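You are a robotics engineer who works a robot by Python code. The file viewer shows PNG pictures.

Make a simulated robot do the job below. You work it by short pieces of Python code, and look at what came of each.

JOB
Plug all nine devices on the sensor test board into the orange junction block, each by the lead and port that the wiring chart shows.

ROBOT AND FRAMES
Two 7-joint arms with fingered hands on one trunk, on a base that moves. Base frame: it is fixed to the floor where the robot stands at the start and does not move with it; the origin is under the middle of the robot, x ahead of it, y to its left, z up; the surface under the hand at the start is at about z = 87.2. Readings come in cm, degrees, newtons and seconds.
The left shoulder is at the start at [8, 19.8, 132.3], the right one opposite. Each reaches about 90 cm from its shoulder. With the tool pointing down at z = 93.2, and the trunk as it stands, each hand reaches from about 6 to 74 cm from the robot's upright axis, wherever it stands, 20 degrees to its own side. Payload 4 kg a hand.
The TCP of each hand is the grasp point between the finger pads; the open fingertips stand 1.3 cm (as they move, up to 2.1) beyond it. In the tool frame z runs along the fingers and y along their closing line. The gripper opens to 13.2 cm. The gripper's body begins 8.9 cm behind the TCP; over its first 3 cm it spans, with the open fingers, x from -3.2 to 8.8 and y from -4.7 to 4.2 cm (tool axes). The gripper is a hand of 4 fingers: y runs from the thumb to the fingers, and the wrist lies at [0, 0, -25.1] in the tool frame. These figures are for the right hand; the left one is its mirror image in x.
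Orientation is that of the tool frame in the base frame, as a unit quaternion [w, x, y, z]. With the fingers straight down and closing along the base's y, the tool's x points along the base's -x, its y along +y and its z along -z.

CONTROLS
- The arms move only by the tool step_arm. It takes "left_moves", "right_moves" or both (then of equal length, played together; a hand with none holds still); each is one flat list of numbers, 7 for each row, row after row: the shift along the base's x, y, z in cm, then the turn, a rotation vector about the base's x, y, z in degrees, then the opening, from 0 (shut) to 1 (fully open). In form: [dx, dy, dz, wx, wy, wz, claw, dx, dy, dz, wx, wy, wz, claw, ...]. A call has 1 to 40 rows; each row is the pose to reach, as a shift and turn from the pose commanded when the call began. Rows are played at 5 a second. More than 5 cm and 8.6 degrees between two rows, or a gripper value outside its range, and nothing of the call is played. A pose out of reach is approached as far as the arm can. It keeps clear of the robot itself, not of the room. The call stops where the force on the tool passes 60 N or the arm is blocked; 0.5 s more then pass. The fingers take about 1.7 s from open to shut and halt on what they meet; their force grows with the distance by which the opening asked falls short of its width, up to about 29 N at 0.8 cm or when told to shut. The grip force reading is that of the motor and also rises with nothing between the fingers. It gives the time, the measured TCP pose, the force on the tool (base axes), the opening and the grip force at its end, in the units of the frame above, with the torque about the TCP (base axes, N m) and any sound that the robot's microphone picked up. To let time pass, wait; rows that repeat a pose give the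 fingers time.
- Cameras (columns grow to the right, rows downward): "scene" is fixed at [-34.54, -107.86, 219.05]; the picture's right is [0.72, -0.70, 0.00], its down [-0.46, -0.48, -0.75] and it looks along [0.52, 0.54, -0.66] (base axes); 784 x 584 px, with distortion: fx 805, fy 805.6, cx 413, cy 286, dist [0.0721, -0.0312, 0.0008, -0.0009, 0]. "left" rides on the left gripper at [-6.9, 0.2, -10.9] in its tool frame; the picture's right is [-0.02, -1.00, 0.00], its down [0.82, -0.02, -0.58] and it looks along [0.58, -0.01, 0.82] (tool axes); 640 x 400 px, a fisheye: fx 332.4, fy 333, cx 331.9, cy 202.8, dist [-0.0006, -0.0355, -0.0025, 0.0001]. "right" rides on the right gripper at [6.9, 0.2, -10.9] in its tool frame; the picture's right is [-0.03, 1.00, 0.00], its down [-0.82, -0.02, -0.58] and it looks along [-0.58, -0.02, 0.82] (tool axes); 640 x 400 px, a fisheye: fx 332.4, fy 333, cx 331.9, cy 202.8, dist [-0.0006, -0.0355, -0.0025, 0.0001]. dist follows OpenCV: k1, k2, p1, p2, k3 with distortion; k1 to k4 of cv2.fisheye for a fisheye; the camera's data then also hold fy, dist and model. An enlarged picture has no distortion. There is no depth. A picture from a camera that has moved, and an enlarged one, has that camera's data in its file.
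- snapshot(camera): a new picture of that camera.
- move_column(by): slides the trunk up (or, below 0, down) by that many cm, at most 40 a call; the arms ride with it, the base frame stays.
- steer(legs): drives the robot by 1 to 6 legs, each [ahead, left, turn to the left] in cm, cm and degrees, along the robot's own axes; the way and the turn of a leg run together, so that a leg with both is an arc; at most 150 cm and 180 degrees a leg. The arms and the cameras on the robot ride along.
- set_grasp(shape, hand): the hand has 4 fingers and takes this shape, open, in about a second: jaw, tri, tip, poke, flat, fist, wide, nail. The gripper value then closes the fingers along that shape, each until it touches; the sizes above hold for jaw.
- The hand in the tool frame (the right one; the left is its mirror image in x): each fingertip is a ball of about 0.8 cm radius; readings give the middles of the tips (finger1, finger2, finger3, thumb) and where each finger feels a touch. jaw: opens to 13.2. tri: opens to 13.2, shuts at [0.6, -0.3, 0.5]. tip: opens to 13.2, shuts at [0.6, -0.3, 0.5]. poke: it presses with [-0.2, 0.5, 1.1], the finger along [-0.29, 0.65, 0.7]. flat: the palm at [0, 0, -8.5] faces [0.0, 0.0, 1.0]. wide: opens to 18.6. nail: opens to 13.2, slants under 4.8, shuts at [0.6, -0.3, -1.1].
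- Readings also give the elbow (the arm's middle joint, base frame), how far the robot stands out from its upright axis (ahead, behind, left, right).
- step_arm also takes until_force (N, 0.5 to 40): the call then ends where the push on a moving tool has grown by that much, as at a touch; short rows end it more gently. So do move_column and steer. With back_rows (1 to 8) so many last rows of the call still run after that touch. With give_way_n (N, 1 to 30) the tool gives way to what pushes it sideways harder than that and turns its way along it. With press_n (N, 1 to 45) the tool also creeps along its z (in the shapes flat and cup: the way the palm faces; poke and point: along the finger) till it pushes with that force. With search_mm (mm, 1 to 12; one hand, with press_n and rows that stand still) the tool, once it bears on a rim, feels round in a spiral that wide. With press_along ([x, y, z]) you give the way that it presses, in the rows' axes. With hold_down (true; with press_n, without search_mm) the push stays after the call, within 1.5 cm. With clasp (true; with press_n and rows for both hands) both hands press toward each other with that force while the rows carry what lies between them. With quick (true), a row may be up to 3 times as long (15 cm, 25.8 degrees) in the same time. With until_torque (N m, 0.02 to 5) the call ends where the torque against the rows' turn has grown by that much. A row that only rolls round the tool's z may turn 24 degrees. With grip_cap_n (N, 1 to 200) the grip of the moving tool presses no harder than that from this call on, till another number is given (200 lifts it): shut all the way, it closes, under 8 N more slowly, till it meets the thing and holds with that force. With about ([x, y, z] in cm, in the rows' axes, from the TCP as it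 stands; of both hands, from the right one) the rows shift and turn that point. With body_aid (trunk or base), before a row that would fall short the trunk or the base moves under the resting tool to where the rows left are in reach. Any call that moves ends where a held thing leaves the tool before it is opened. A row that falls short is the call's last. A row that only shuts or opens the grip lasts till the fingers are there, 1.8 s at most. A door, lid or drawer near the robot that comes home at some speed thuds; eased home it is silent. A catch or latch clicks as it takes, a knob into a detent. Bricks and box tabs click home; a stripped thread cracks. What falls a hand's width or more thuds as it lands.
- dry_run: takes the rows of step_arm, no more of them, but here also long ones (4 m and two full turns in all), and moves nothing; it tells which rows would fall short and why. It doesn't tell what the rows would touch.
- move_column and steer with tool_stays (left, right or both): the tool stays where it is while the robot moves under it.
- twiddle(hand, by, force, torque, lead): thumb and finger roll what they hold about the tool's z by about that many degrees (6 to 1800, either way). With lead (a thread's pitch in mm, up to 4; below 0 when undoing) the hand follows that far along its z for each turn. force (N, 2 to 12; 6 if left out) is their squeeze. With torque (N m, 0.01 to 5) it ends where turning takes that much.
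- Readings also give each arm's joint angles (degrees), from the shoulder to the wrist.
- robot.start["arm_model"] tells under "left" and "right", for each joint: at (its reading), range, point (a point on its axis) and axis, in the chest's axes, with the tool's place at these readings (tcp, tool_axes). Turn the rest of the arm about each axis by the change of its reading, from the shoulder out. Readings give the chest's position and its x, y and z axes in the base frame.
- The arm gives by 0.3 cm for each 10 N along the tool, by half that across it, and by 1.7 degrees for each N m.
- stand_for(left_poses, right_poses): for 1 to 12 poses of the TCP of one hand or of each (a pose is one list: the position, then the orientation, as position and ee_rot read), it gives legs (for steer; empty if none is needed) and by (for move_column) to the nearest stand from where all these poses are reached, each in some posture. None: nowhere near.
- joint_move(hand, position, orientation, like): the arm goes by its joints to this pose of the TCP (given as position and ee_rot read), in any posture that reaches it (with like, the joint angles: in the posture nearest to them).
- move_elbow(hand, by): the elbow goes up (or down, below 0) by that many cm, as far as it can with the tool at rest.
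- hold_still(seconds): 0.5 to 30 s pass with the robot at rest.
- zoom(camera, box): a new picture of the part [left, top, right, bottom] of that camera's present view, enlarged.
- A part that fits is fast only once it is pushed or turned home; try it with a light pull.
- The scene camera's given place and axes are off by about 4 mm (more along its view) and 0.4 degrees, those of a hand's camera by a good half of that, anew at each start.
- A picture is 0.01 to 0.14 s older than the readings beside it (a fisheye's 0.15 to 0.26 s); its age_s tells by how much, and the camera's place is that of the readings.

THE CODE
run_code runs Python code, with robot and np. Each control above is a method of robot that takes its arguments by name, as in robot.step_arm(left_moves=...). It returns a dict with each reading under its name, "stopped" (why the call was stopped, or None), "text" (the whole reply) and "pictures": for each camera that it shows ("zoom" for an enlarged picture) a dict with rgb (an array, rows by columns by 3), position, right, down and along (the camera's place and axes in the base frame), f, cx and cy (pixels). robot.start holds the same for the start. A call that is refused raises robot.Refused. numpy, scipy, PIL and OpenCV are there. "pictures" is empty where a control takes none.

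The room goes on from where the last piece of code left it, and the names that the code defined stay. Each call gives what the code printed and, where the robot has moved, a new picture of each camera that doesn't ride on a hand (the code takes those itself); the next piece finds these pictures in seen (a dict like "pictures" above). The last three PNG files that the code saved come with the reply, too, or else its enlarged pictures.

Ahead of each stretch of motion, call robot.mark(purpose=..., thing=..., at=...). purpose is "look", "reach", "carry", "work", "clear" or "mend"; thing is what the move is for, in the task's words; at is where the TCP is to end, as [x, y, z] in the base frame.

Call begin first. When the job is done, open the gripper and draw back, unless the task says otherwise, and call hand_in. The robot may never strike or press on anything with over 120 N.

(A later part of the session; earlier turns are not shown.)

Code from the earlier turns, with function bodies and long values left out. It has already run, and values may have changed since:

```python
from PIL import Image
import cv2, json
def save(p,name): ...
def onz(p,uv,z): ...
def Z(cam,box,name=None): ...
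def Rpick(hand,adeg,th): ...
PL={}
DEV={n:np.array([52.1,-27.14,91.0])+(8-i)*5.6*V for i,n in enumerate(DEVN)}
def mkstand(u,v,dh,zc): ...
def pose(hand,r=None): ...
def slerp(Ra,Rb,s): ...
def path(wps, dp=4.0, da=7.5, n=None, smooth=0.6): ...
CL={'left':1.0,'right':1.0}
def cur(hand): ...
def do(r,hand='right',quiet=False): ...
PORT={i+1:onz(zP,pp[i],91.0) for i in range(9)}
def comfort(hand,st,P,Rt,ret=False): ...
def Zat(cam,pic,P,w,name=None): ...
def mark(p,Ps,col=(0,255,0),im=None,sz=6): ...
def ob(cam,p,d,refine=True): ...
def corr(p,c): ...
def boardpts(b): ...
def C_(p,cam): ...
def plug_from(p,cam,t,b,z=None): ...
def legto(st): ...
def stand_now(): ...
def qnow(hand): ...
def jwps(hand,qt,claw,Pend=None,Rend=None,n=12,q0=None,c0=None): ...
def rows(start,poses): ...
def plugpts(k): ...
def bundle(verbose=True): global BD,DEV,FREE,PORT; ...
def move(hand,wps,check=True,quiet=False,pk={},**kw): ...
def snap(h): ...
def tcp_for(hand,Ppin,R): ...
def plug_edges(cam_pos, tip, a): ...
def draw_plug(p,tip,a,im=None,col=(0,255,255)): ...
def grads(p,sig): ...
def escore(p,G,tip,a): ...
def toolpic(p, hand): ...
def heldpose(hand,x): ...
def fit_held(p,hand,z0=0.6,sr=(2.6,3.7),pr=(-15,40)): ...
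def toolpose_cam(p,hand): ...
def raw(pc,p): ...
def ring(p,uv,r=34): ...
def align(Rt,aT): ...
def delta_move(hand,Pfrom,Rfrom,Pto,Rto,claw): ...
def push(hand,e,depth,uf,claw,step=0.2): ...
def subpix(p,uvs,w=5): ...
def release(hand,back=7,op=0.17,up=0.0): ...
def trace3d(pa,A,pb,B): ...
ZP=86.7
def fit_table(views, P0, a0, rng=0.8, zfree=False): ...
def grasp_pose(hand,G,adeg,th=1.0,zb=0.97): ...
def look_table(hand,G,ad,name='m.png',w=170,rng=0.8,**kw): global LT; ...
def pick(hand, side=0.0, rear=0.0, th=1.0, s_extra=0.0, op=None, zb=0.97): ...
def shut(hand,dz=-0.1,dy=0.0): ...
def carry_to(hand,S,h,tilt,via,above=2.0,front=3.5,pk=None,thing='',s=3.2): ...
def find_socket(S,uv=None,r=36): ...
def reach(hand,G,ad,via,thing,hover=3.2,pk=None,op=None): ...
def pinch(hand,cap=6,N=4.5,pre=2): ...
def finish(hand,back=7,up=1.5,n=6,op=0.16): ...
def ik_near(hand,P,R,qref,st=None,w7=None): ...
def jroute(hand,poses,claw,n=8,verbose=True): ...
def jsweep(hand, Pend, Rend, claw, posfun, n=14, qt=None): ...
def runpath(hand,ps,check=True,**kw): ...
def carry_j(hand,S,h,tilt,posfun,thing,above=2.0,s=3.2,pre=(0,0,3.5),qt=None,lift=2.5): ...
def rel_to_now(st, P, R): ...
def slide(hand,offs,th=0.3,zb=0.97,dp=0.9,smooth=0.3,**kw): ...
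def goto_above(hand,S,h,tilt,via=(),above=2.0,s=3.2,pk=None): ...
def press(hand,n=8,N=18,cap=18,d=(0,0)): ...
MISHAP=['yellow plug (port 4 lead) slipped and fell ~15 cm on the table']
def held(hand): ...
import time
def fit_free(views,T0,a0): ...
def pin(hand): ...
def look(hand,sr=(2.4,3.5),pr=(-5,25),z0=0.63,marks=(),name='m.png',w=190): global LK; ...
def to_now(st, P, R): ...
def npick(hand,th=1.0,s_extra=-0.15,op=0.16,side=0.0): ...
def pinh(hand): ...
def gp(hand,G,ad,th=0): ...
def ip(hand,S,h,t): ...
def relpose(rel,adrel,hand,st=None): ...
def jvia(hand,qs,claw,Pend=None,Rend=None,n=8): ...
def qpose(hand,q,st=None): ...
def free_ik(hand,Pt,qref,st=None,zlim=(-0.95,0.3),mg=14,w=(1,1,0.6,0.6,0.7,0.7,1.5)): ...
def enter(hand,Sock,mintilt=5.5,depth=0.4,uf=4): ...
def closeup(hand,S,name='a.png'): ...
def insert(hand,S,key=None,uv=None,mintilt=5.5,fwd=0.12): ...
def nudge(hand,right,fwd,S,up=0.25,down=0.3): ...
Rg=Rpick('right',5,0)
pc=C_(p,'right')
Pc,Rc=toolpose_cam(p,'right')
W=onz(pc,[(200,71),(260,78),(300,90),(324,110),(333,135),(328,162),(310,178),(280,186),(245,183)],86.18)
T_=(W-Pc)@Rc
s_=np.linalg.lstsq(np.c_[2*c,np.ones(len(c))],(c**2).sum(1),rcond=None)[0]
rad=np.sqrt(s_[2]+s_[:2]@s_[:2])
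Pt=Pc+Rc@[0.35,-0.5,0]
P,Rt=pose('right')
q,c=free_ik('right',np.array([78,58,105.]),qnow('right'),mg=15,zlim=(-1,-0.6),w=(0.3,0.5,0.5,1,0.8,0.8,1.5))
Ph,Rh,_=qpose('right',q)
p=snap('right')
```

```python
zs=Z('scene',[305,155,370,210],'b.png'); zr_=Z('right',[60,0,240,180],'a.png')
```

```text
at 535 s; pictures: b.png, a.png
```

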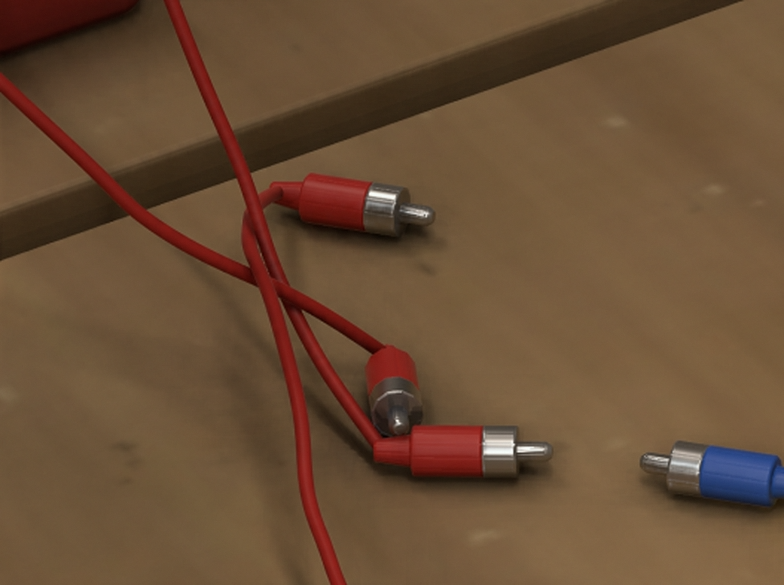

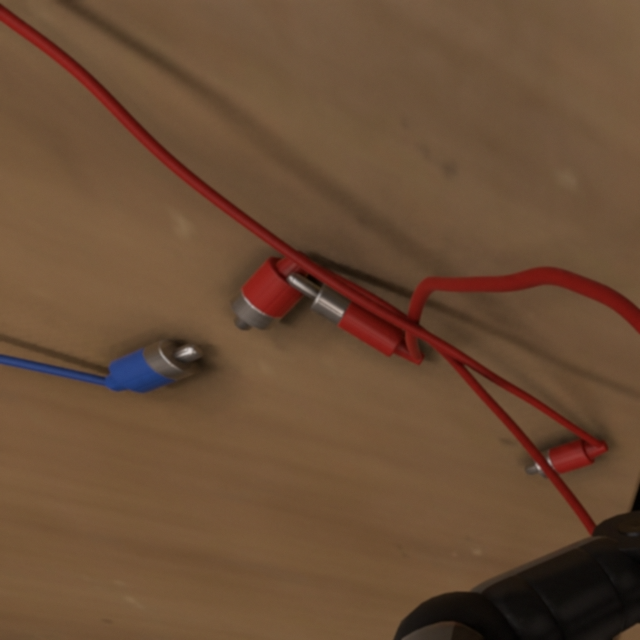

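```python
qs=[]; qr=qnow('right')
for Pv in ([71,55,116],[65,47,134]):
    q,c=free_ik('right',np.array(Pv,float),qr,mg=15,zlim=(-1,-0.2),w=(0.3,0.5,0.5,0.5,0.8,0.8,1.5)); P_,R_,pts=qpose('right',q); qs.append(q); qr=q
    print(Pv,q.round(),round(c,1),P_.round(1),'z',R_[:,2].round(2),'cam',R_[:,0].round(2),'wrist',pts[5].round(),'elbow',pts[3].round())
ps=path([cur('right')]+jvia('right',qs,0.0,n=4),dp=1.6,da=5,smooth=0.5); print(len(ps))
r=runpath('right',ps)
p=snap('right'); save(p,'a.png'); zs=Z('scene',[240,80,440,270],'b.png')
```

```text
[71, 55, 116] [ -45.   43.   64.   17.   35. -140.  -18.] 0.6 [ 71.  55. 116.] z [ 0.39  0.03 -0.92] cam [-0.79 -0.5  -0.36] wrist [ 61.  54. 139.] elbow [ 46.  31. 125.]
[65, 47, 134] [ -39.   14.   80.   78.   53. -145.  -18.] 1.7 [ 65.  47. 134.] z [ 0.61  0.62 -0.49] cam [-0.5  -0.18 -0.85] wrist [ 50.  31. 146.] elbow [ 45.  25. 117.]
23
t 539.8 stopped None | P [65.4, 47.13, 133.76] F [0.4, 0.1, 0.3] T [-0.02, 0.04, 0.01] gap 0.0 gf 16.3
  q [-39.4, 9.1, 87.7, 71.9, 47.1, -138.6, -22.6] elbow [44.27, 23.68, 116.89] base [20.18, 27.02, 12.4] chest [20.32, 26.93, 127.99]
   right_fingertips: [[1.69, 0.59, -1.0], [-1.77, 0.59, -1.03], [-1.79, -0.72, -0.98], [1.9, -0.74, -1.05]]
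   right joints allow a turn about the tool's z of: [200.0, -170.0]
at 541 s; pictures: scene, a.png, b.png
```

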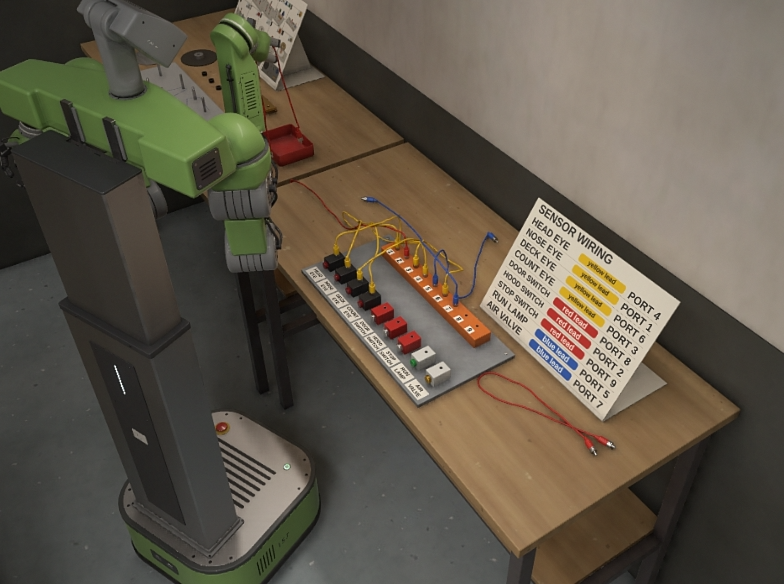

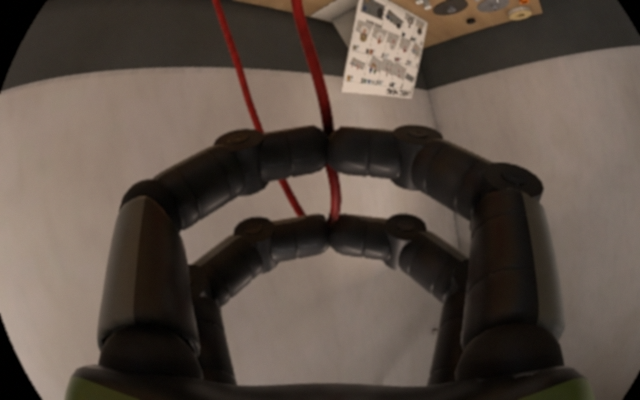

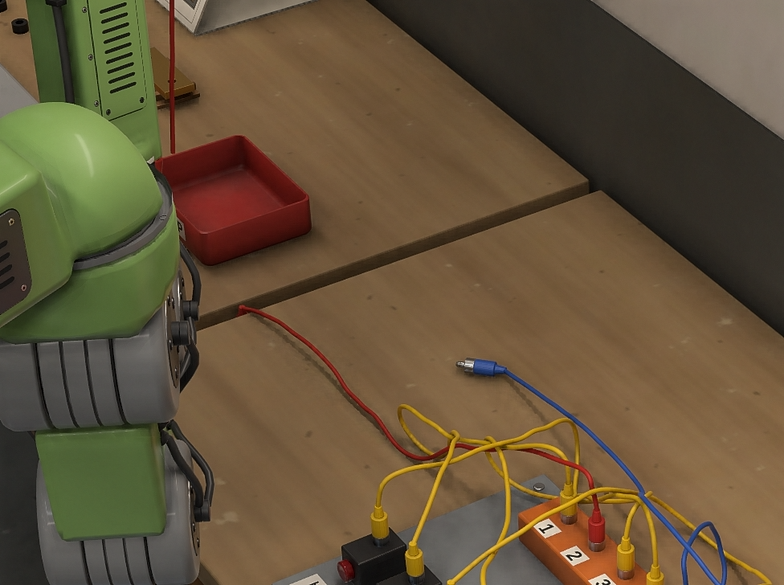

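```python
zs=Z('scene',[275,160,335,210],'b.png'); ps_=snap('scene'); save(ps_,'a.png')
```

```text
at 544 s; pictures: b.png, a.png
```

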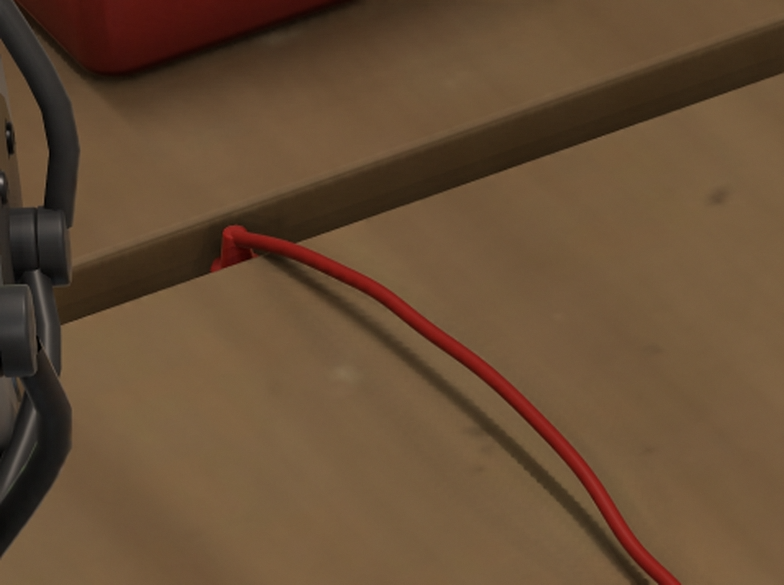

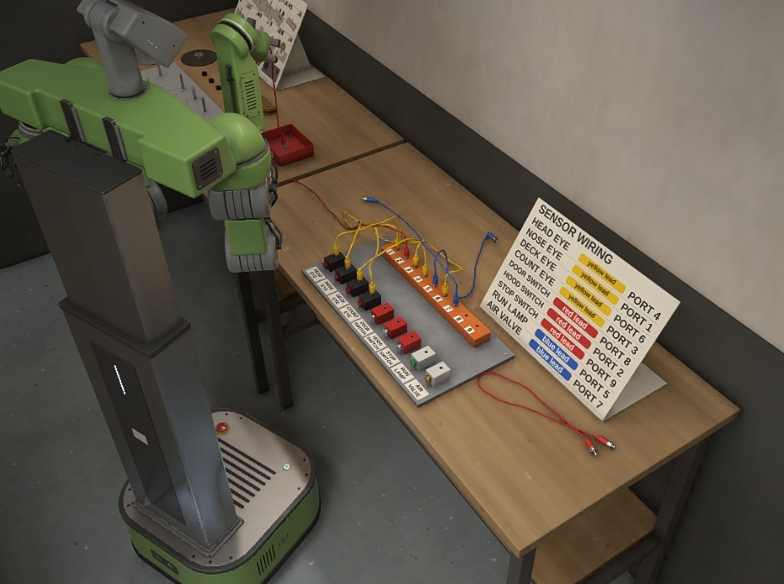

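```python
MISHAP.append('R2b slid into the gap between the tables, hanging by its cord') if isinstance(MISHAP,list) else print(MISHAP)
stA=mkstand(-34,24,20,128)
qv,c=free_ik('right',np.array([47.5,-42,139.]),qnow('right'),st=stA,mg=15,zlim=(-1,-0.2),w=(0.3,0.5,0.5,0.5,0.8,0.8,1.5)); Pv,Rv,pts=qpose('right',qv); print(qv.round(),round(c,1),Pv.round(),Rv[:,2].round(2),pts[5].round(),pts[3].round())
ql,c=free_ik('right',np.array([57,-66,93.]),qv,st=stA,mg=15,zlim=(-1,-0.9),w=(0.3,0.5,0.5,0.5,0.8,0.8,1.5)); print(ql.round(),qpose('right',ql,stA)[1].round(2))
ps=path([cur('right')]+jvia('right',[qv],0.0,n=6),dp=1.8,da=5,smooth=0.5); print(len(ps)); print(robot.dry_run(right_moves=rows(cur('right'),ps))['text'].split('\n')[0])
sc_=C_(ps_,'scene')
for z in (98,102,106): print(z,onz(sc_,(285,140),z).round())
```

```text
[ -43.    5.   80.  113.    6. -146.  -23.] 2.1 [ 63.  22. 139.] [ 0.98  0.12 -0.18] [ 39.  20. 143.] [ 42.  25. 113.]
[  14.   -1.   26.  107.   34. -145.  -23.] [[-0.84  0.48  0.26]
 [ 0.36  0.85 -0.39]
 [-0.41 -0.24 -0.88]]
16
right hand would fall short: row 15, 16 (row 15: the arm would meet the robot's body; short by 1.5 cm and 2.0 degrees; the last pose is in reach with the trunk moved by -5.0 cm; with body_aid the robot looks for a place from which the rows are in reach)
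98 [78. 59. 98.]
102 [ 74.  54. 102.]
106 [ 71.  48. 106.]
at 547 s; pictures: scene
```

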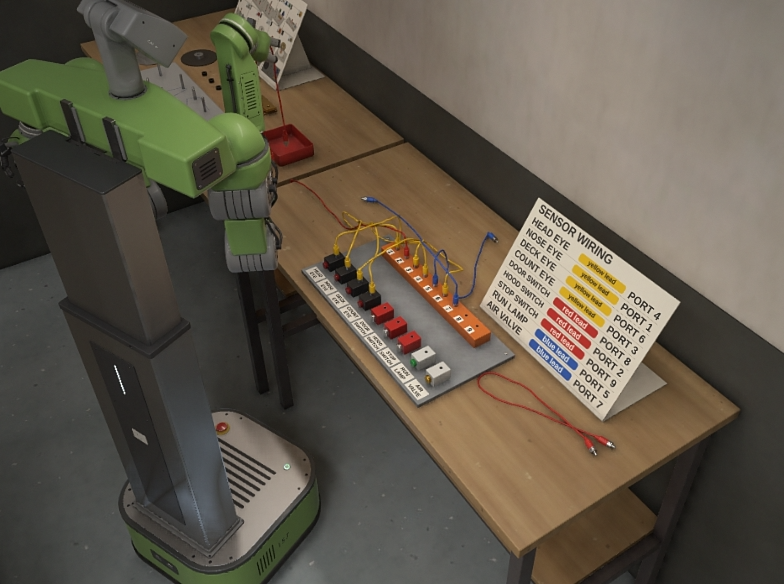

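```python
stA=mkstand(-37,22,20,136)
robot.mark(purpose="carry",thing="loose red lead to the free strip right of the board",at=[57,-66,93])
r=do(robot.move_column(by=8),'right')
r=do(robot.steer(legs=[legto(stA)]),'right')
p=snap('right'); save(p,'a.png'); zs=Z('scene',[300,150,560,430],'b.png')
```

```text
t 549.5 stopped None | P [65.36, 47.12, 141.75] F [0.9, -0.6, -0.6] T [0.02, 0.04, 0.02] gap 0.0 gf 16.0
  q [-39.5, 11.5, 85.1, 73.5, 49.2, -141.6, -20.5] elbow [44.18, 24.83, 124.88] base [20.18, 27.02, 12.4] chest [20.44, 26.86, 135.63]
   right_fingertips: [[1.69, 0.59, -1.0], [-1.77, 0.59, -1.03], [-1.79, -0.72, -0.98], [1.9, -0.74, -1.05]]
t 553.9 stopped None | P [48.04, -18.86, 141.82] F [-0.1, 0.0, -0.6] T [0.0, 0.02, 0.0] gap 0.0 gf 16.0
  q [-39.5, 11.6, 85.0, 73.8, 49.1, -141.5, -20.7] elbow [26.27, -40.21, 124.73] base [1.8, -36.82, 9.4] chest [2.12, -36.79, 135.6]
   right_fingertips: [[1.69, 0.59, -1.0], [-1.77, 0.59, -1.03], [-1.79, -0.72, -0.98], [1.9, -0.74, -1.05]]
at 555 s; pictures: scene, a.png, b.png
```

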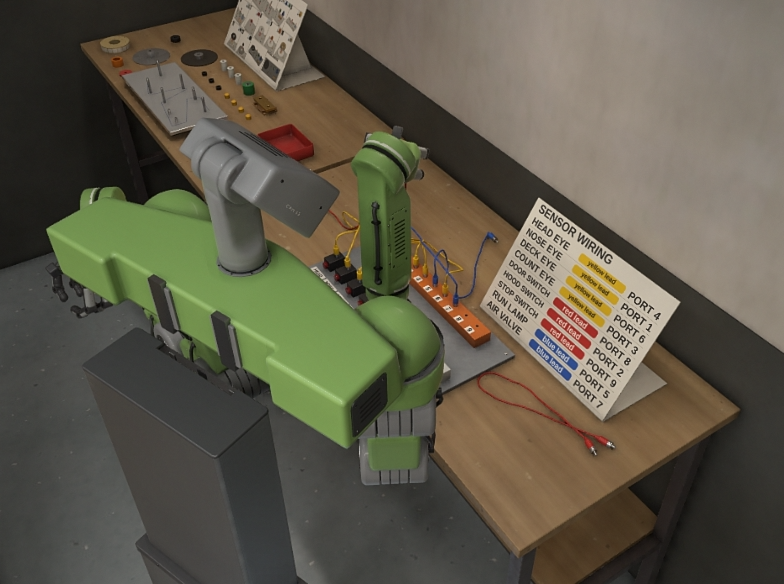

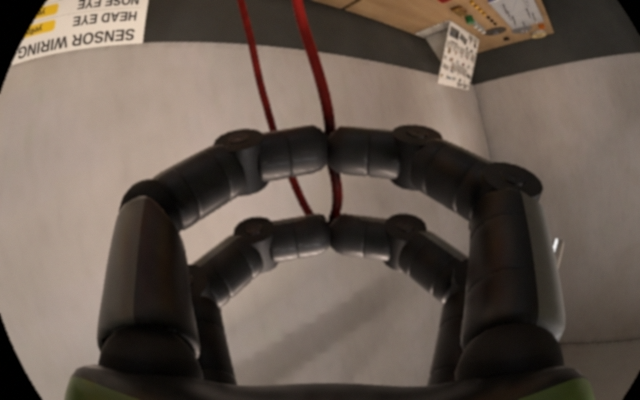

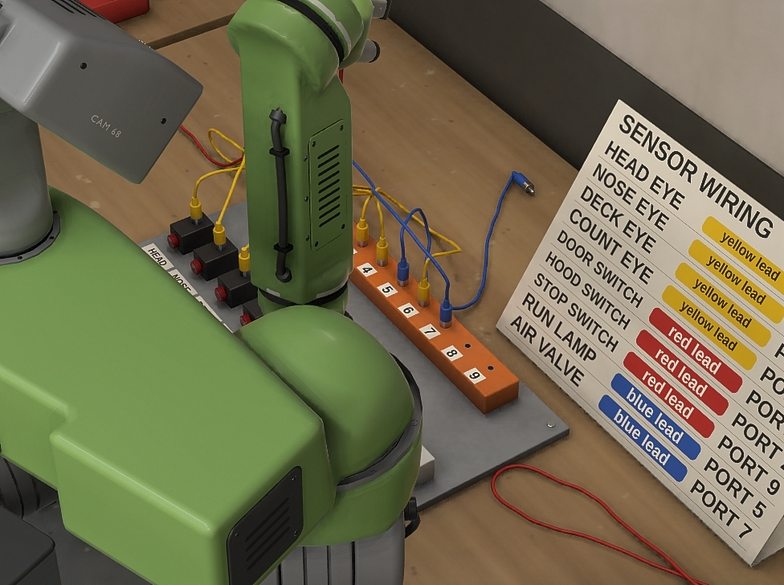

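```python
Rl=Rpick('right',22,0); Pl=np.array([57,-66,92.]); ql=ik_near('right',Pl,Rl,np.array([14,-1,40,80,45,-135,-30.])); print(ql.round())
q0=qnow('right'); q1,c=free_ik('right',np.array([48,-43,129.]),q0+(ql-q0)*0.5,mg=15,zlim=(-1,-0.2),w=(0.3,0.5,0.5,0.5,0.8,0.8,1.5)); P_,R_,pts=qpose('right',q1); print(q1.round(),round(c,1),P_.round(),R_[:,2].round(2),R_[:,0].round(2),pts[5].round(),pts[3].round())
ps=path([cur('right')]+jvia('right',[q1],0.0,n=6),dp=1.8,da=5,smooth=0.5); print(len(ps))
r=runpath('right',ps)
if r: zs=Z('scene',[420,270,640,500],'b.png'); p=snap('right'); save(p,'a.png')
```

```text
[  23.    6.   36.   70.   59. -146.  -67.]
[ -12.  -27.   76.  122.   53. -145.  -44.] 1.1 [ 48. -43. 129.] [ 0.82  0.25 -0.51] [-0.41 -0.35 -0.84] [ 27. -49. 142.] [ 19. -52. 112.]
17
t 561.5 stopped None | P [48.34, -42.86, 128.95] F [0.3, -0.2, -0.3] T [0.03, 0.0, -0.03] gap 0.0 gf 16.1
  q [-12.0, -29.9, 79.2, 120.8, 52.9, -143.9, -44.9] elbow [19.49, -52.36, 112.44] base [1.8, -36.82, 9.4] chest [2.13, -36.74, 135.16]
   right_fingertips: [[1.69, 0.59, -1.0], [-1.77, 0.59, -1.03], [-1.77, -0.82, -0.97], [1.9, -0.74, -1.05]]
   right joints allow a turn about the tool's z of: [230.0, -140.0]
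at 563 s; pictures: scene, b.png, a.png
```

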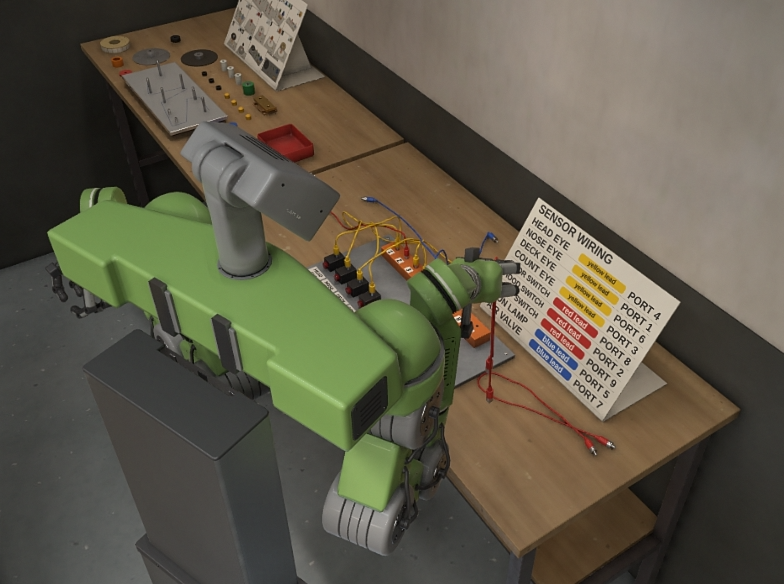

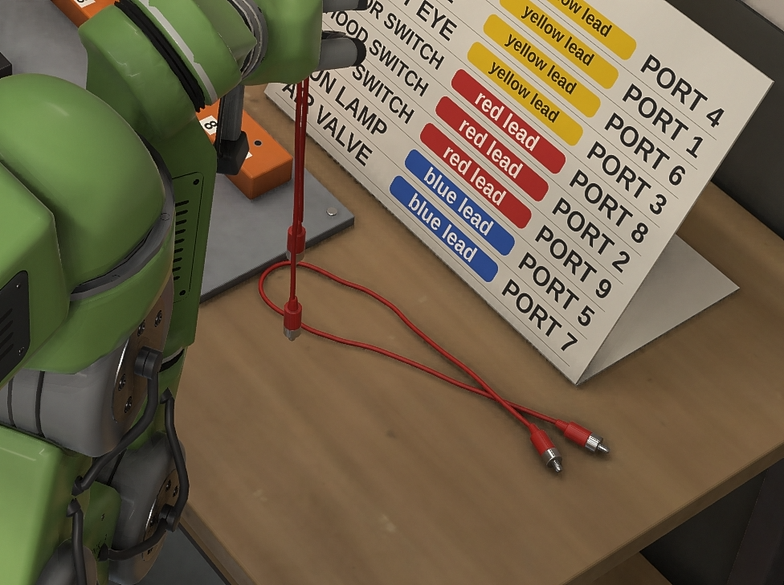

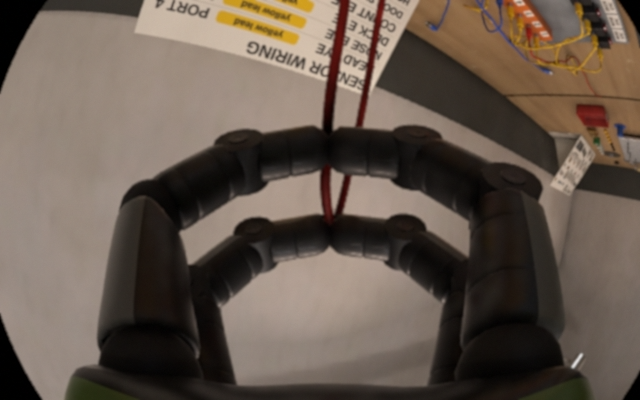

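```python
ims=[]
for i in range(4):
    z_=Z('scene',[450,340,540,430]); ims.append(cv2.resize(z_['rgb'],(400,400))); time.sleep(0.25)
Image.fromarray(np.hstack(ims)).save('a.png')
sc_=C_(seen['scene'],'scene')
for px in ((490,372),(489,403)):
    print(px,[onz(sc_,px,z).round().tolist() for z in (90,94,98,102)])
```

```text
(490, 372) [[59.0, -36.0, 90.0], [56.0, -38.0, 94.0], [53.0, -40.0, 98.0], [51.0, -42.0, 102.0]]
(489, 403) [[53.0, -41.0, 90.0], [50.0, -43.0, 94.0], [47.0, -45.0, 98.0], [44.0, -47.0, 102.0]]
at 567 s; pictures: a.png
```

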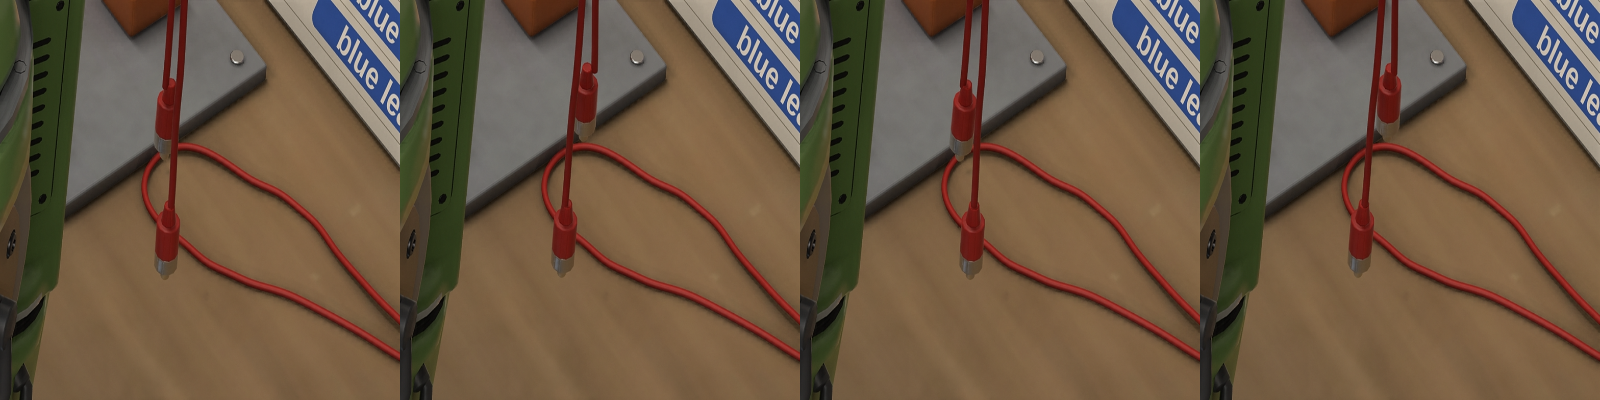

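```python
q0=qnow('right'); qs=[]; Pl=np.array([54.5,-65,90.5]); ql=ik_near('right',Pl,Rl,ql)
for Pv,f in (([47.5,-41.5,118],0.25),([50,-49,111],0.45),([52.5,-58,102],0.72)):
    q,c=free_ik('right',np.array(Pv,float),q0+(ql-q0)*f,mg=15,zlim=(-1,-0.2),w=(0.3,0.5,0.5,0.5,0.8,0.8,1.5)); qs.append(q); P_,R_,pts=qpose('right',q); print(q.round(),P_.round(),R_[:,2].round(2))
ps=path([cur('right')]+jvia('right',qs+[ql],0.0,Pl,Rl,n=4),dp=1.8,da=5,smooth=0.5); print(len(ps))
r=runpath('right',ps)
if r: zs=Z('scene',[440,360,640,520],'b.png'); p=snap('right'); save(p,'a.png')
```

```text
[ -14.  -33.   70.  118.   55. -145.  -50.] [ 48. -41. 118.] [ 0.65  0.23 -0.72]
[  -7.  -32.   66.  110.   46. -145.  -55.] [ 50. -49. 111.] [ 0.56 -0.04 -0.83]
[   9.   -2.   10.  132.   51. -146.  -61.] [ 53. -58. 102.] [ 0.48 -0.12 -0.87]
29
t 576.3 stopped None | P [54.45, -64.96, 90.58] F [0.1, 0.4, -0.4] T [0.02, -0.03, -0.01] gap 0.0 gf 16.5
  q [23.0, -5.9, 49.3, 66.6, 55.1, -141.7, -70.3] elbow [25.24, -57.94, 108.41] base [1.8, -36.82, 9.4] chest [2.15, -36.66, 135.09]
   right_fingertips: [[1.69, 0.59, -1.0], [-1.77, 0.59, -1.03], [-1.79, -0.74, -0.97], [1.9, -0.74, -1.05]]
   right joints allow a turn about the tool's z of: [260.0, -120.0]
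at 577 s; pictures: scene, b.png, a.png
```

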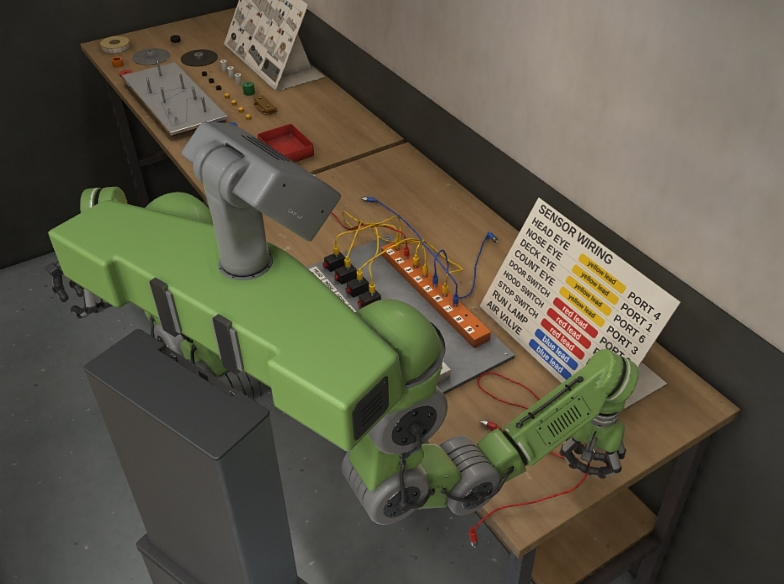

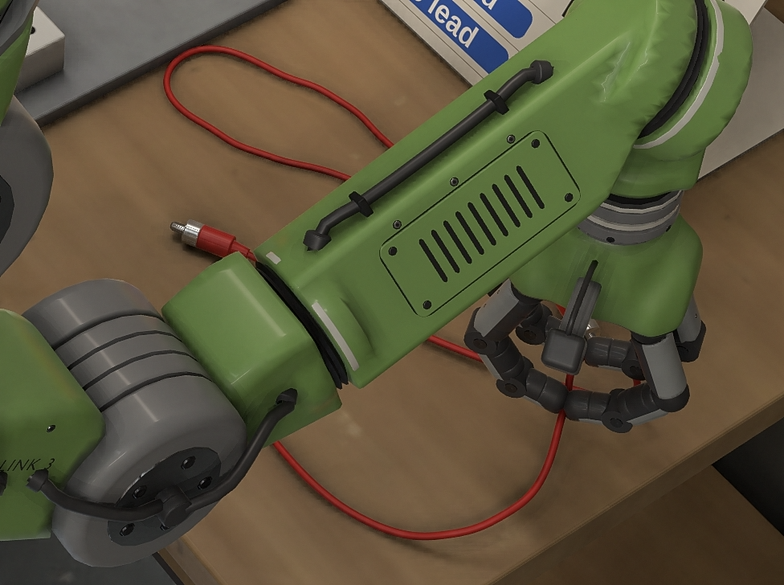

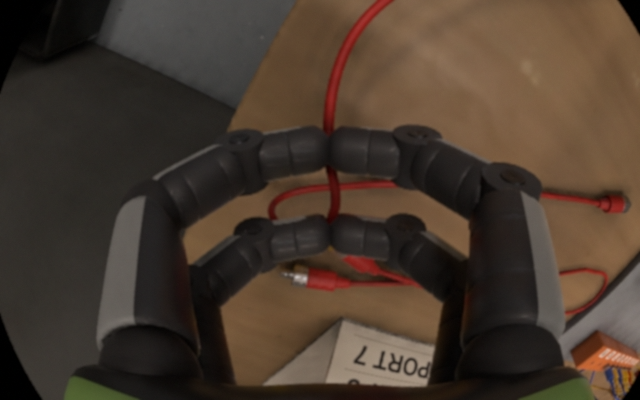

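```python
zs=Z('scene',[430,400,650,575],'b.png')
sc_=C_(seen['scene'],'scene'); print(onz(sc_,(487,424),ZP),[onz(sc_,(473,537),z).round().tolist() for z in (86,82,78)])
```

```text
[ 50.31 -42.95  86.7 ] [[29.0, -58.0, 86.0], [31.0, -57.0, 82.0], [33.0, -55.0, 78.0]]
at 580 s; pictures: b.png
```

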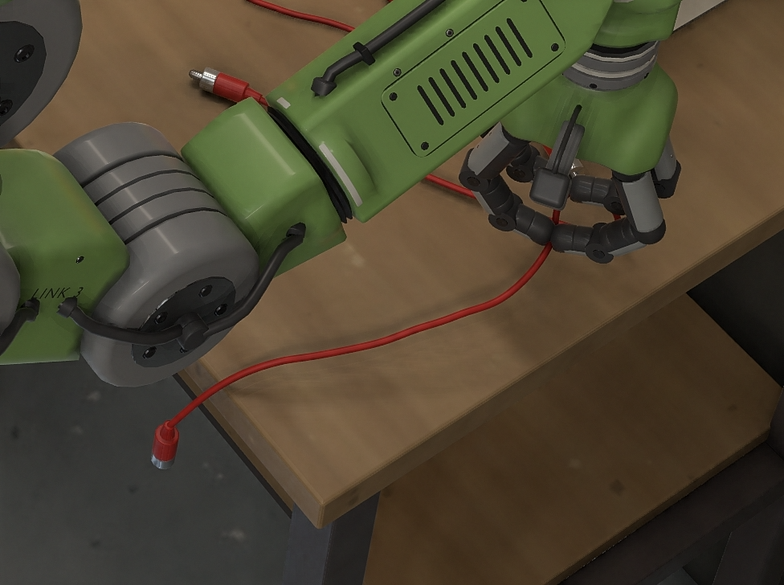

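```python
robot.mark(purpose="mend",thing="draw the red plug back onto the table and lay the lead down",at=[68,-69.5,92.5])
Rl=Rpick('right',-35,0); Pl=np.array([68,-69.5,92.5]); q0=qnow('right'); ql=ik_near('right',Pl,Rl,q0); print(ql.round())
qb,c=free_ik('right',np.array([56.5,-53,113.]),(q0+ql)/2,mg=15,zlim=(-1,-0.5),w=(0.3,0.5,0.5,0.5,0.8,0.8,1.5)); P_,R_,pts=qpose('right',qb); print(qb.round(),P_.round(),R_[:,2].round(2),R_[:,0].round(2))
ps=path([cur('right')]+jvia('right',[qb],0.0,n=6),dp=1.4,da=5,smooth=0.5); print(len(ps))
r=runpath('right',ps)
if r: zs=Z('scene',[430,360,650,560],'b.png'); p=snap('right'); save(p,'a.png')
```

```text
[  24.   34.   33.   29.   40. -118.  -30.]
[ -11.  -20.   80.   76.   24. -145.  -50.] [ 56. -53. 113.] [ 0.45 -0.38 -0.8 ] [-0.87 -0.38 -0.31]
20
t 585.9 stopped None | P [57.0, -52.79, 112.88] F [0.2, -0.2, -0.7] T [0.03, 0.0, -0.01] gap 0.0 gf 16.0
  q [-10.3, -16.1, 71.0, 82.9, 27.5, -149.5, -48.2] elbow [23.8, -51.28, 112.92] base [1.8, -36.82, 9.4] chest [2.27, -36.6, 135.9]
   right_fingertips: [[1.69, 0.59, -1.0], [-1.77, 0.59, -1.03], [-1.86, -0.79, -0.94], [1.9, -0.74, -1.05]]
   right joints allow a turn about the tool's z of: [220.0, -130.0]
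at 586 s; pictures: scene, b.png, a.png
```

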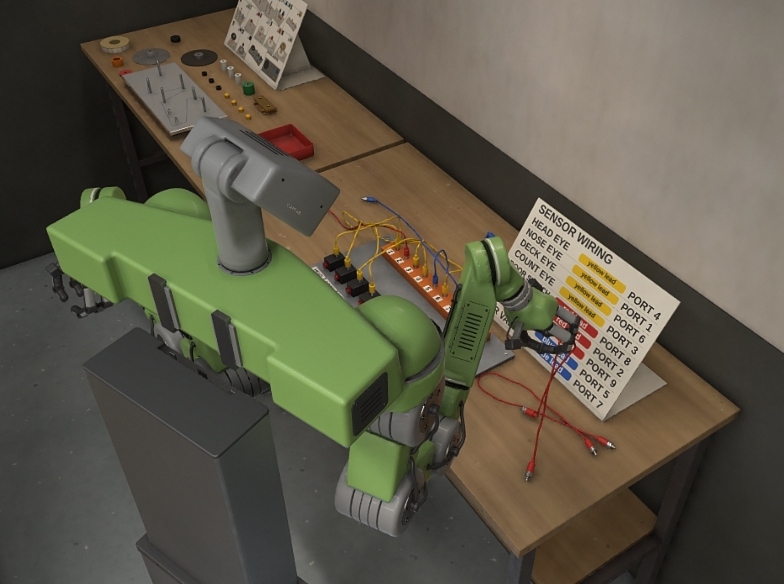

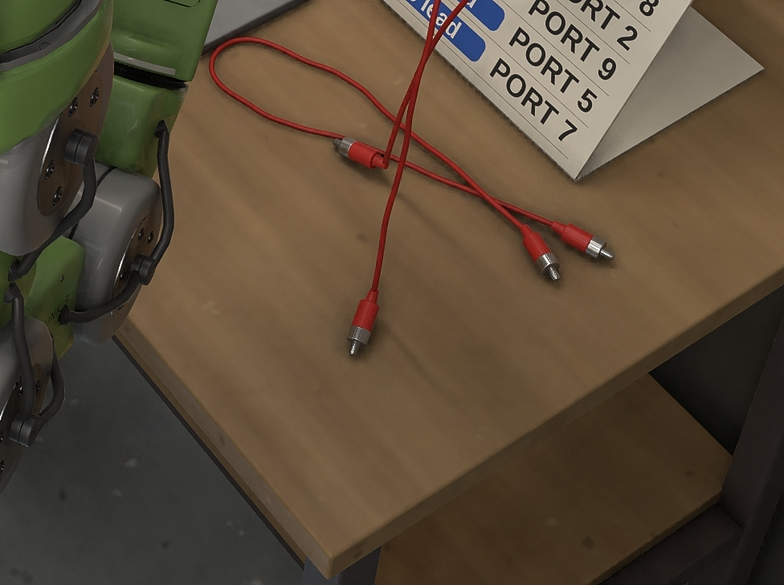

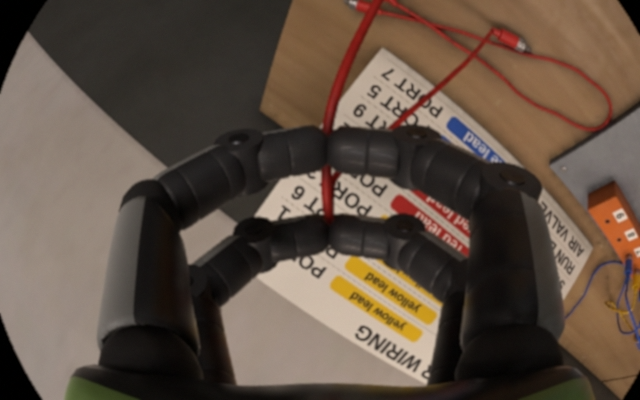

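```python
Rl=Rpick('right',30,0); Pl=np.array([63,-36,91.0]); q0=qnow('right'); ql=ik_near('right',Pl,Rl,q0); print(ql.round())
qb,c=free_ik('right',np.array([60.5,-43,105.]),(q0+ql)/2,mg=15,zlim=(-1,-0.5),w=(0.3,0.5,0.5,0.5,0.8,0.8,1.5))
ps=path([cur('right')]+jvia('right',[qb,ql],0.0,Pl,Rl,n=5),dp=1.6,da=5,smooth=0.5); print(len(ps))
r=runpath('right',ps)
if r: zs=Z('scene',[430,340,650,540],'b.png'); p=snap('right'); save(p,'a.png')
```

```text
[ -11.   21.   45.   31.   40. -118.  -59.]
20
t 590.5 stopped None | P [62.93, -36.07, 90.91] F [-0.8, -0.2, 0.0] T [0.01, 0.01, -0.02] gap 0.0 gf 15.9
  q [-11.5, 20.5, 39.8, 38.8, 42.5, -123.1, -56.5] elbow [34.34, -46.94, 114.71] base [1.8, -36.82, 9.4] chest [2.36, -36.5, 135.78]
   right_fingertips: [[1.69, 0.59, -1.0], [-1.76, 0.66, -0.96], [-1.86, -0.79, -0.94], [1.9, -0.74, -1.05]]
   right joints allow a turn about the tool's z of: [230.0, -120.0]
at 591 s; pictures: scene, b.png, a.png
```

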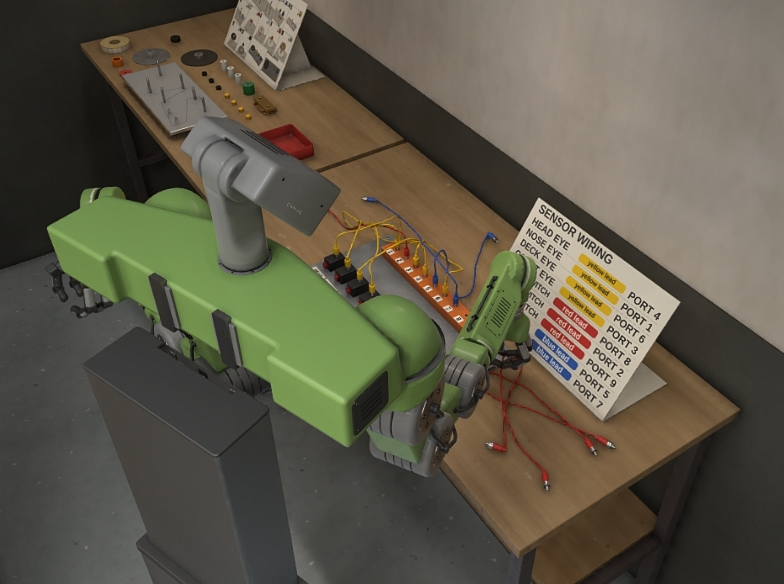

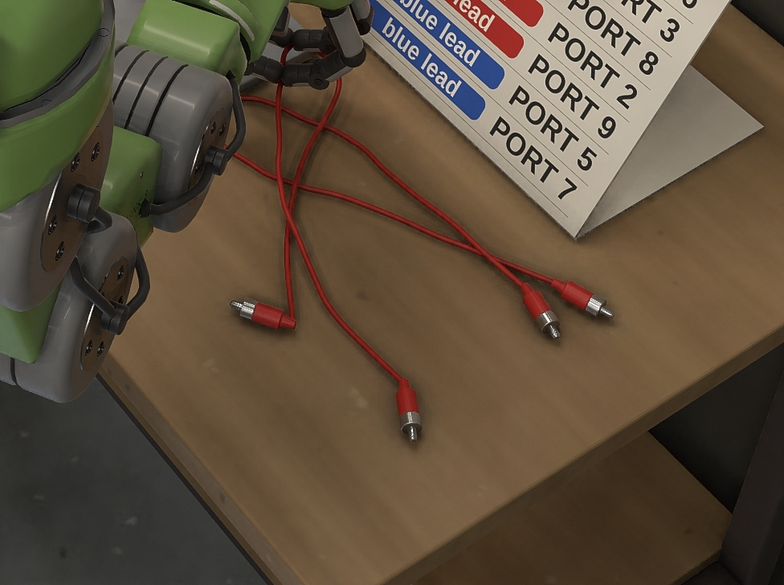

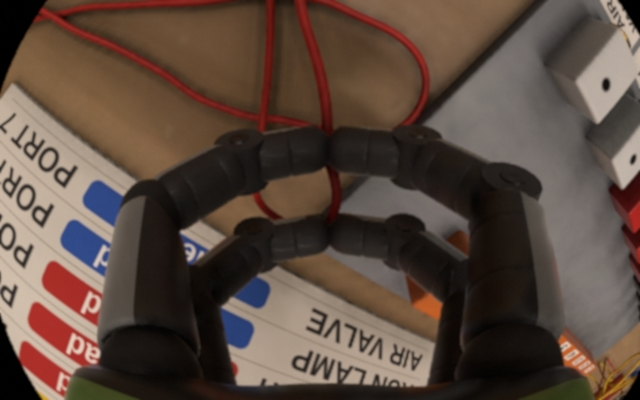

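```python
robot.mark(purpose="clear",thing="let go of the red lead's cord",at=[61,-37,98])
r=do(robot.step_arm(right_moves=[0,0,-0.5,0,0,0,0.2, 0,0,0.5,0,0,0,0.2, -0.5,-0.3,2.5,0,0,0,0.2, -1.2,-0.7,5,0,0,0,0.2, -2,-1,6.5,0,0,0,0.2]),'right'); CL['right']=0.2
zs=Z('scene',[440,340,640,520],'b.png'); p=snap('right'); save(p,'a.png')
```

```text
t 592.1 stopped None | P [61.05, -37.13, 97.44] F [0.0, -0.4, 0.5] T [0.0, 0.0, 0.0] gap 2.54 gf 0.1
  q [-11.2, 13.1, 54.4, 41.2, 53.1, -139.2, -46.2] elbow [32.62, -48.02, 116.47] base [1.8, -36.82, 9.4] chest [2.31, -36.58, 135.85]
   right_fingertips: [[1.79, 2.14, -1.08], [-1.82, 2.15, -1.1], [-1.79, -2.09, -1.09], [1.9, -2.22, -1.15]]
   right joints allow a turn about the tool's z of: [230.0, -140.0]
at 592 s; pictures: scene, b.png, a.png
```

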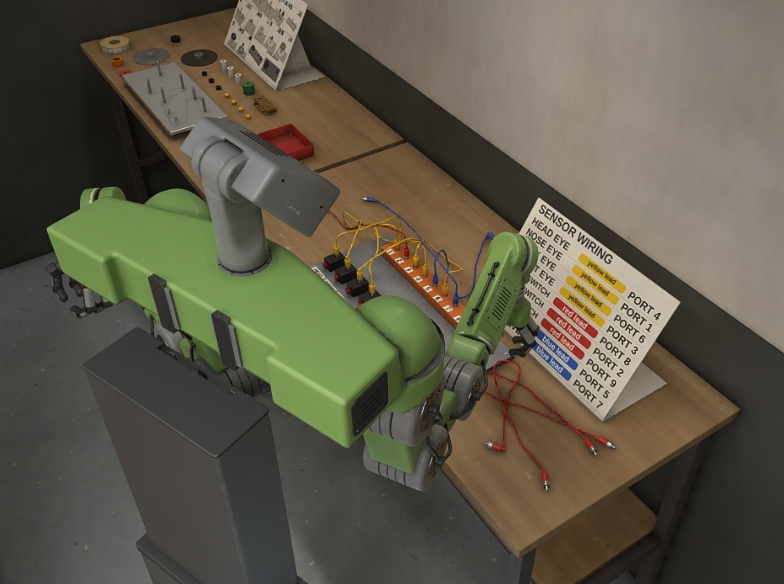

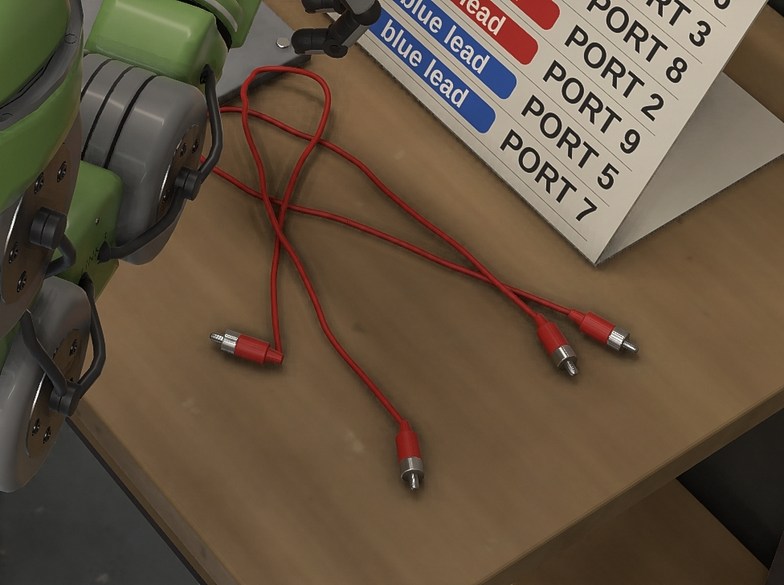

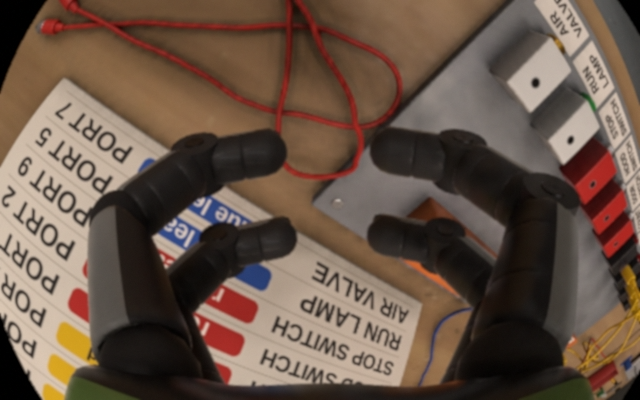

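```python
for k,t,b in (('R3a',(210,337),(283,358)),('R3b',(414,490),(404,420)),('R1a',(575,374),(541,315)),('R1b',(637,351),(570,314))):
    PL[k],L=plug_from(zs,'scene',t,b); print(k,PL[k][0].round(1),round(PL[k][1]),round(L,2))
print(comfort('right',stand_now(),*gp('right',*PL['R3a']),True),comfort('right',stand_now(),*ip('right',PORT[8],22,5),True))
for hand in ('right','left'):
  T_=dict(R3b=gp(hand,*PL['R3b']),DOOR=ip(hand,DEV['DOOR'],15,1),R1a=gp(hand,*PL['R1a']),p9=ip(hand,PORT[9],25,5),R1b=gp(hand,*PL['R1b']),STOP=ip(hand,DEV['STOP'],15,1))
  res=[]
  for u in (-38,-32,-26,-20):
    for v in (25,35,45,55,65,75):
      for dh in (-75,-60,-45,-30,-15,0):
          st=mkstand(u,v,dh,132); o=[]
          for k,(P_,R_) in T_.items():
              c,q=comfort(hand,st,P_,R_,True); o.append((c,q[6] if q else None))
              if sum(x[0]<8 for x in o)>1: break
          else: res.append((sorted(x[0] for x in o)[:2],u,v,dh,o))
  res.sort(reverse=True); print(hand,list(T_),*res[:8],sep='\n')
```

```text
R3a [ 47.6 -48.6  86.7] 116 4.69
R3b [ 48.8 -59.3  86.7] -134 4.96
R1a [ 61.6 -60.5  86.7] -117 4.71
R1b [ 63.9 -61.9  86.7] -82 4.65
(18, [2, 2, 5, 105, 59, -146, -139]) (20, [-34, 9, 33, 30, -99, -39, -145])
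right
['R3b', 'DOOR', 'R1a', 'p9', 'R1b', 'STOP']
([13, 15], -32, 55, 0, [(26, 54), (20, -147), (37, 32), (13, -16), (34, -7), (15, -151)])
([12, 14], -26, 55, -15, [(25, 55), (14, -142), (39, 33), (12, -28), (30, -6), (18, -153)])
([11, 17], -26, 55, 0, [(17, 56), (17, -155), (38, 33), (11, -7), (39, -3), (19, -153)])
([8, 9], -32, 35, 0, [(17, 85), (9, -140), (34, 56), (8, -116), (39, 20), (14, -157)])
([3, 13], -38, 35, 0, [(25, 80), (14, -141), (32, 50), (3, -104), (25, 11), (13, -136)])
([3, 9], -20, 55, -15, [(17, 57), (3, -159), (33, 38), (9, -21), (36, -2), (15, -153)])
([2, 12], -38, 45, 0, [(27, 63), (12, -141), (25, 37), (2, -63), (17, -1), (22, -146)])
([1, 10], -26, 35, 0, [(11, 84), (1, -134), (25, 65), (10, -136), (26, 28), (17, -153)])
left
['R3b', 'DOOR', 'R1a', 'p9', 'R1b', 'STOP']
([-1, 15], -32, 45, -45, [(32, -109), (-1, None), (33, -114), (15, -147), (29, -81), (20, -125)])
([-1, 14], -26, 45, -30, [(26, -107), (-1, None), (28, -111), (24, -148), (16, -81), (14, -107)])
([-3, 15], -32, 35, -30, [(26, -110), (-3, -5), (41, -116), (15, -154), (34, -84), (16, -141)])
([-32, 8], -20, 35, 0, [(13, -118), (-32, -6), (25, -113), (22, -150), (20, -83), (8, -122)])
at 592 s; pictures: none, as the robot has not moved
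```

```python
hand='right'; res=[]
for u in (-38,-32,-26):
    for v in (50,56,62,68,74):
      for dh in (-30,-20,-10,0):
          st=mkstand(u,v,dh,132); o=[comfort(hand,st,*gp(hand,*PL[k]),True) for k in ('R3b','R1a','R1b')]+[comfort(hand,st,*ip(hand,PORT[9],25,5),True)]
          if min(c for c,q in o)<10: continue
          d=[]
          for nm in ('DOOR','STOP'):
              b=[(comfort(hand,st,*ip(hand,DEV[nm],h,2),True),h) for h in (15,30,45,55)]; b=[(c,h,q[6]) for (c,q),h in b if q and q[6]>-70]; d.append(max(b) if b else None)
          res.append((u,v,dh,[(c,q[6]) for c,q in o],d))
print(*res,sep='\n')
```

```text
(-32, 56, 0, [(26, 48), (31, 31), (26, -8), (15, -14)], [(24, 55, 10), (12, 45, 9)])
(-26, 56, -20, [(26, 50), (32, 30), (27, -9), (12, -17)], [(25, 55, 3), (27, 45, 7)])
(-26, 56, -10, [(23, 52), (39, 35), (40, -5), (13, -17)], [(22, 55, 1), (22, 45, 8)])
(-26, 56, 0, [(17, 55), (39, 32), (40, -4), (14, -6)], [(20, 55, 1), (9, 45, 5)])
(-26, 62, -10, [(30, 41), (31, 22), (25, -16), (15, 21)], [(27, 55, 9), (19, 30, -3)])
at 592 s; pictures: none, as the robot has not moved
```

```python
G,ad=PL['R3a']; Pg,Rg=grasp_pose('right',G,ad,0,1.3); Ph=Pg+[0,0,3]
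robot.mark(purpose="reach",thing="red lead for port 8",at=Pg.round(1).tolist())
P,Rt=pose('right'); r=move('right',[(np.array([52,-46,95.5]),slerp(Rt,Rg,0.75),0.16),(Ph+[0,0,2],Rg,0.16),(Ph,Rg,0.16)],pk=dict(dp=2.5,da=8,smooth=0.4))
if r: look_table('right',G,ad,rng=0.6,w=190)
```

```text
t 595.1 stopped None | P [48.26, -50.3, 89.26] F [0.1, 0.4, -0.4] T [0.01, 0.0, 0.01] gap 2.16 gf 0.1
  q [2.0, -20.2, 48.2, 81.4, 54.9, -141.3, -143.4] elbow [18.27, -53.91, 107.8] base [1.8, -36.82, 9.4] chest [2.28, -36.66, 136.68]
   right_fingertips: [[1.78, 1.87, -1.0], [-1.82, 1.84, -1.0], [-1.81, -1.9, -1.02], [1.83, -1.88, -1.08]]
   right joints allow a turn about the tool's z of: [330.0, -40.0]
plug [ 47.59 -48.75  86.74] head 112.6 pitch 1.5 score 2.43 shift [ 0.03 -0.1   0.04]
at 595 s; pictures: scene, m.png
```

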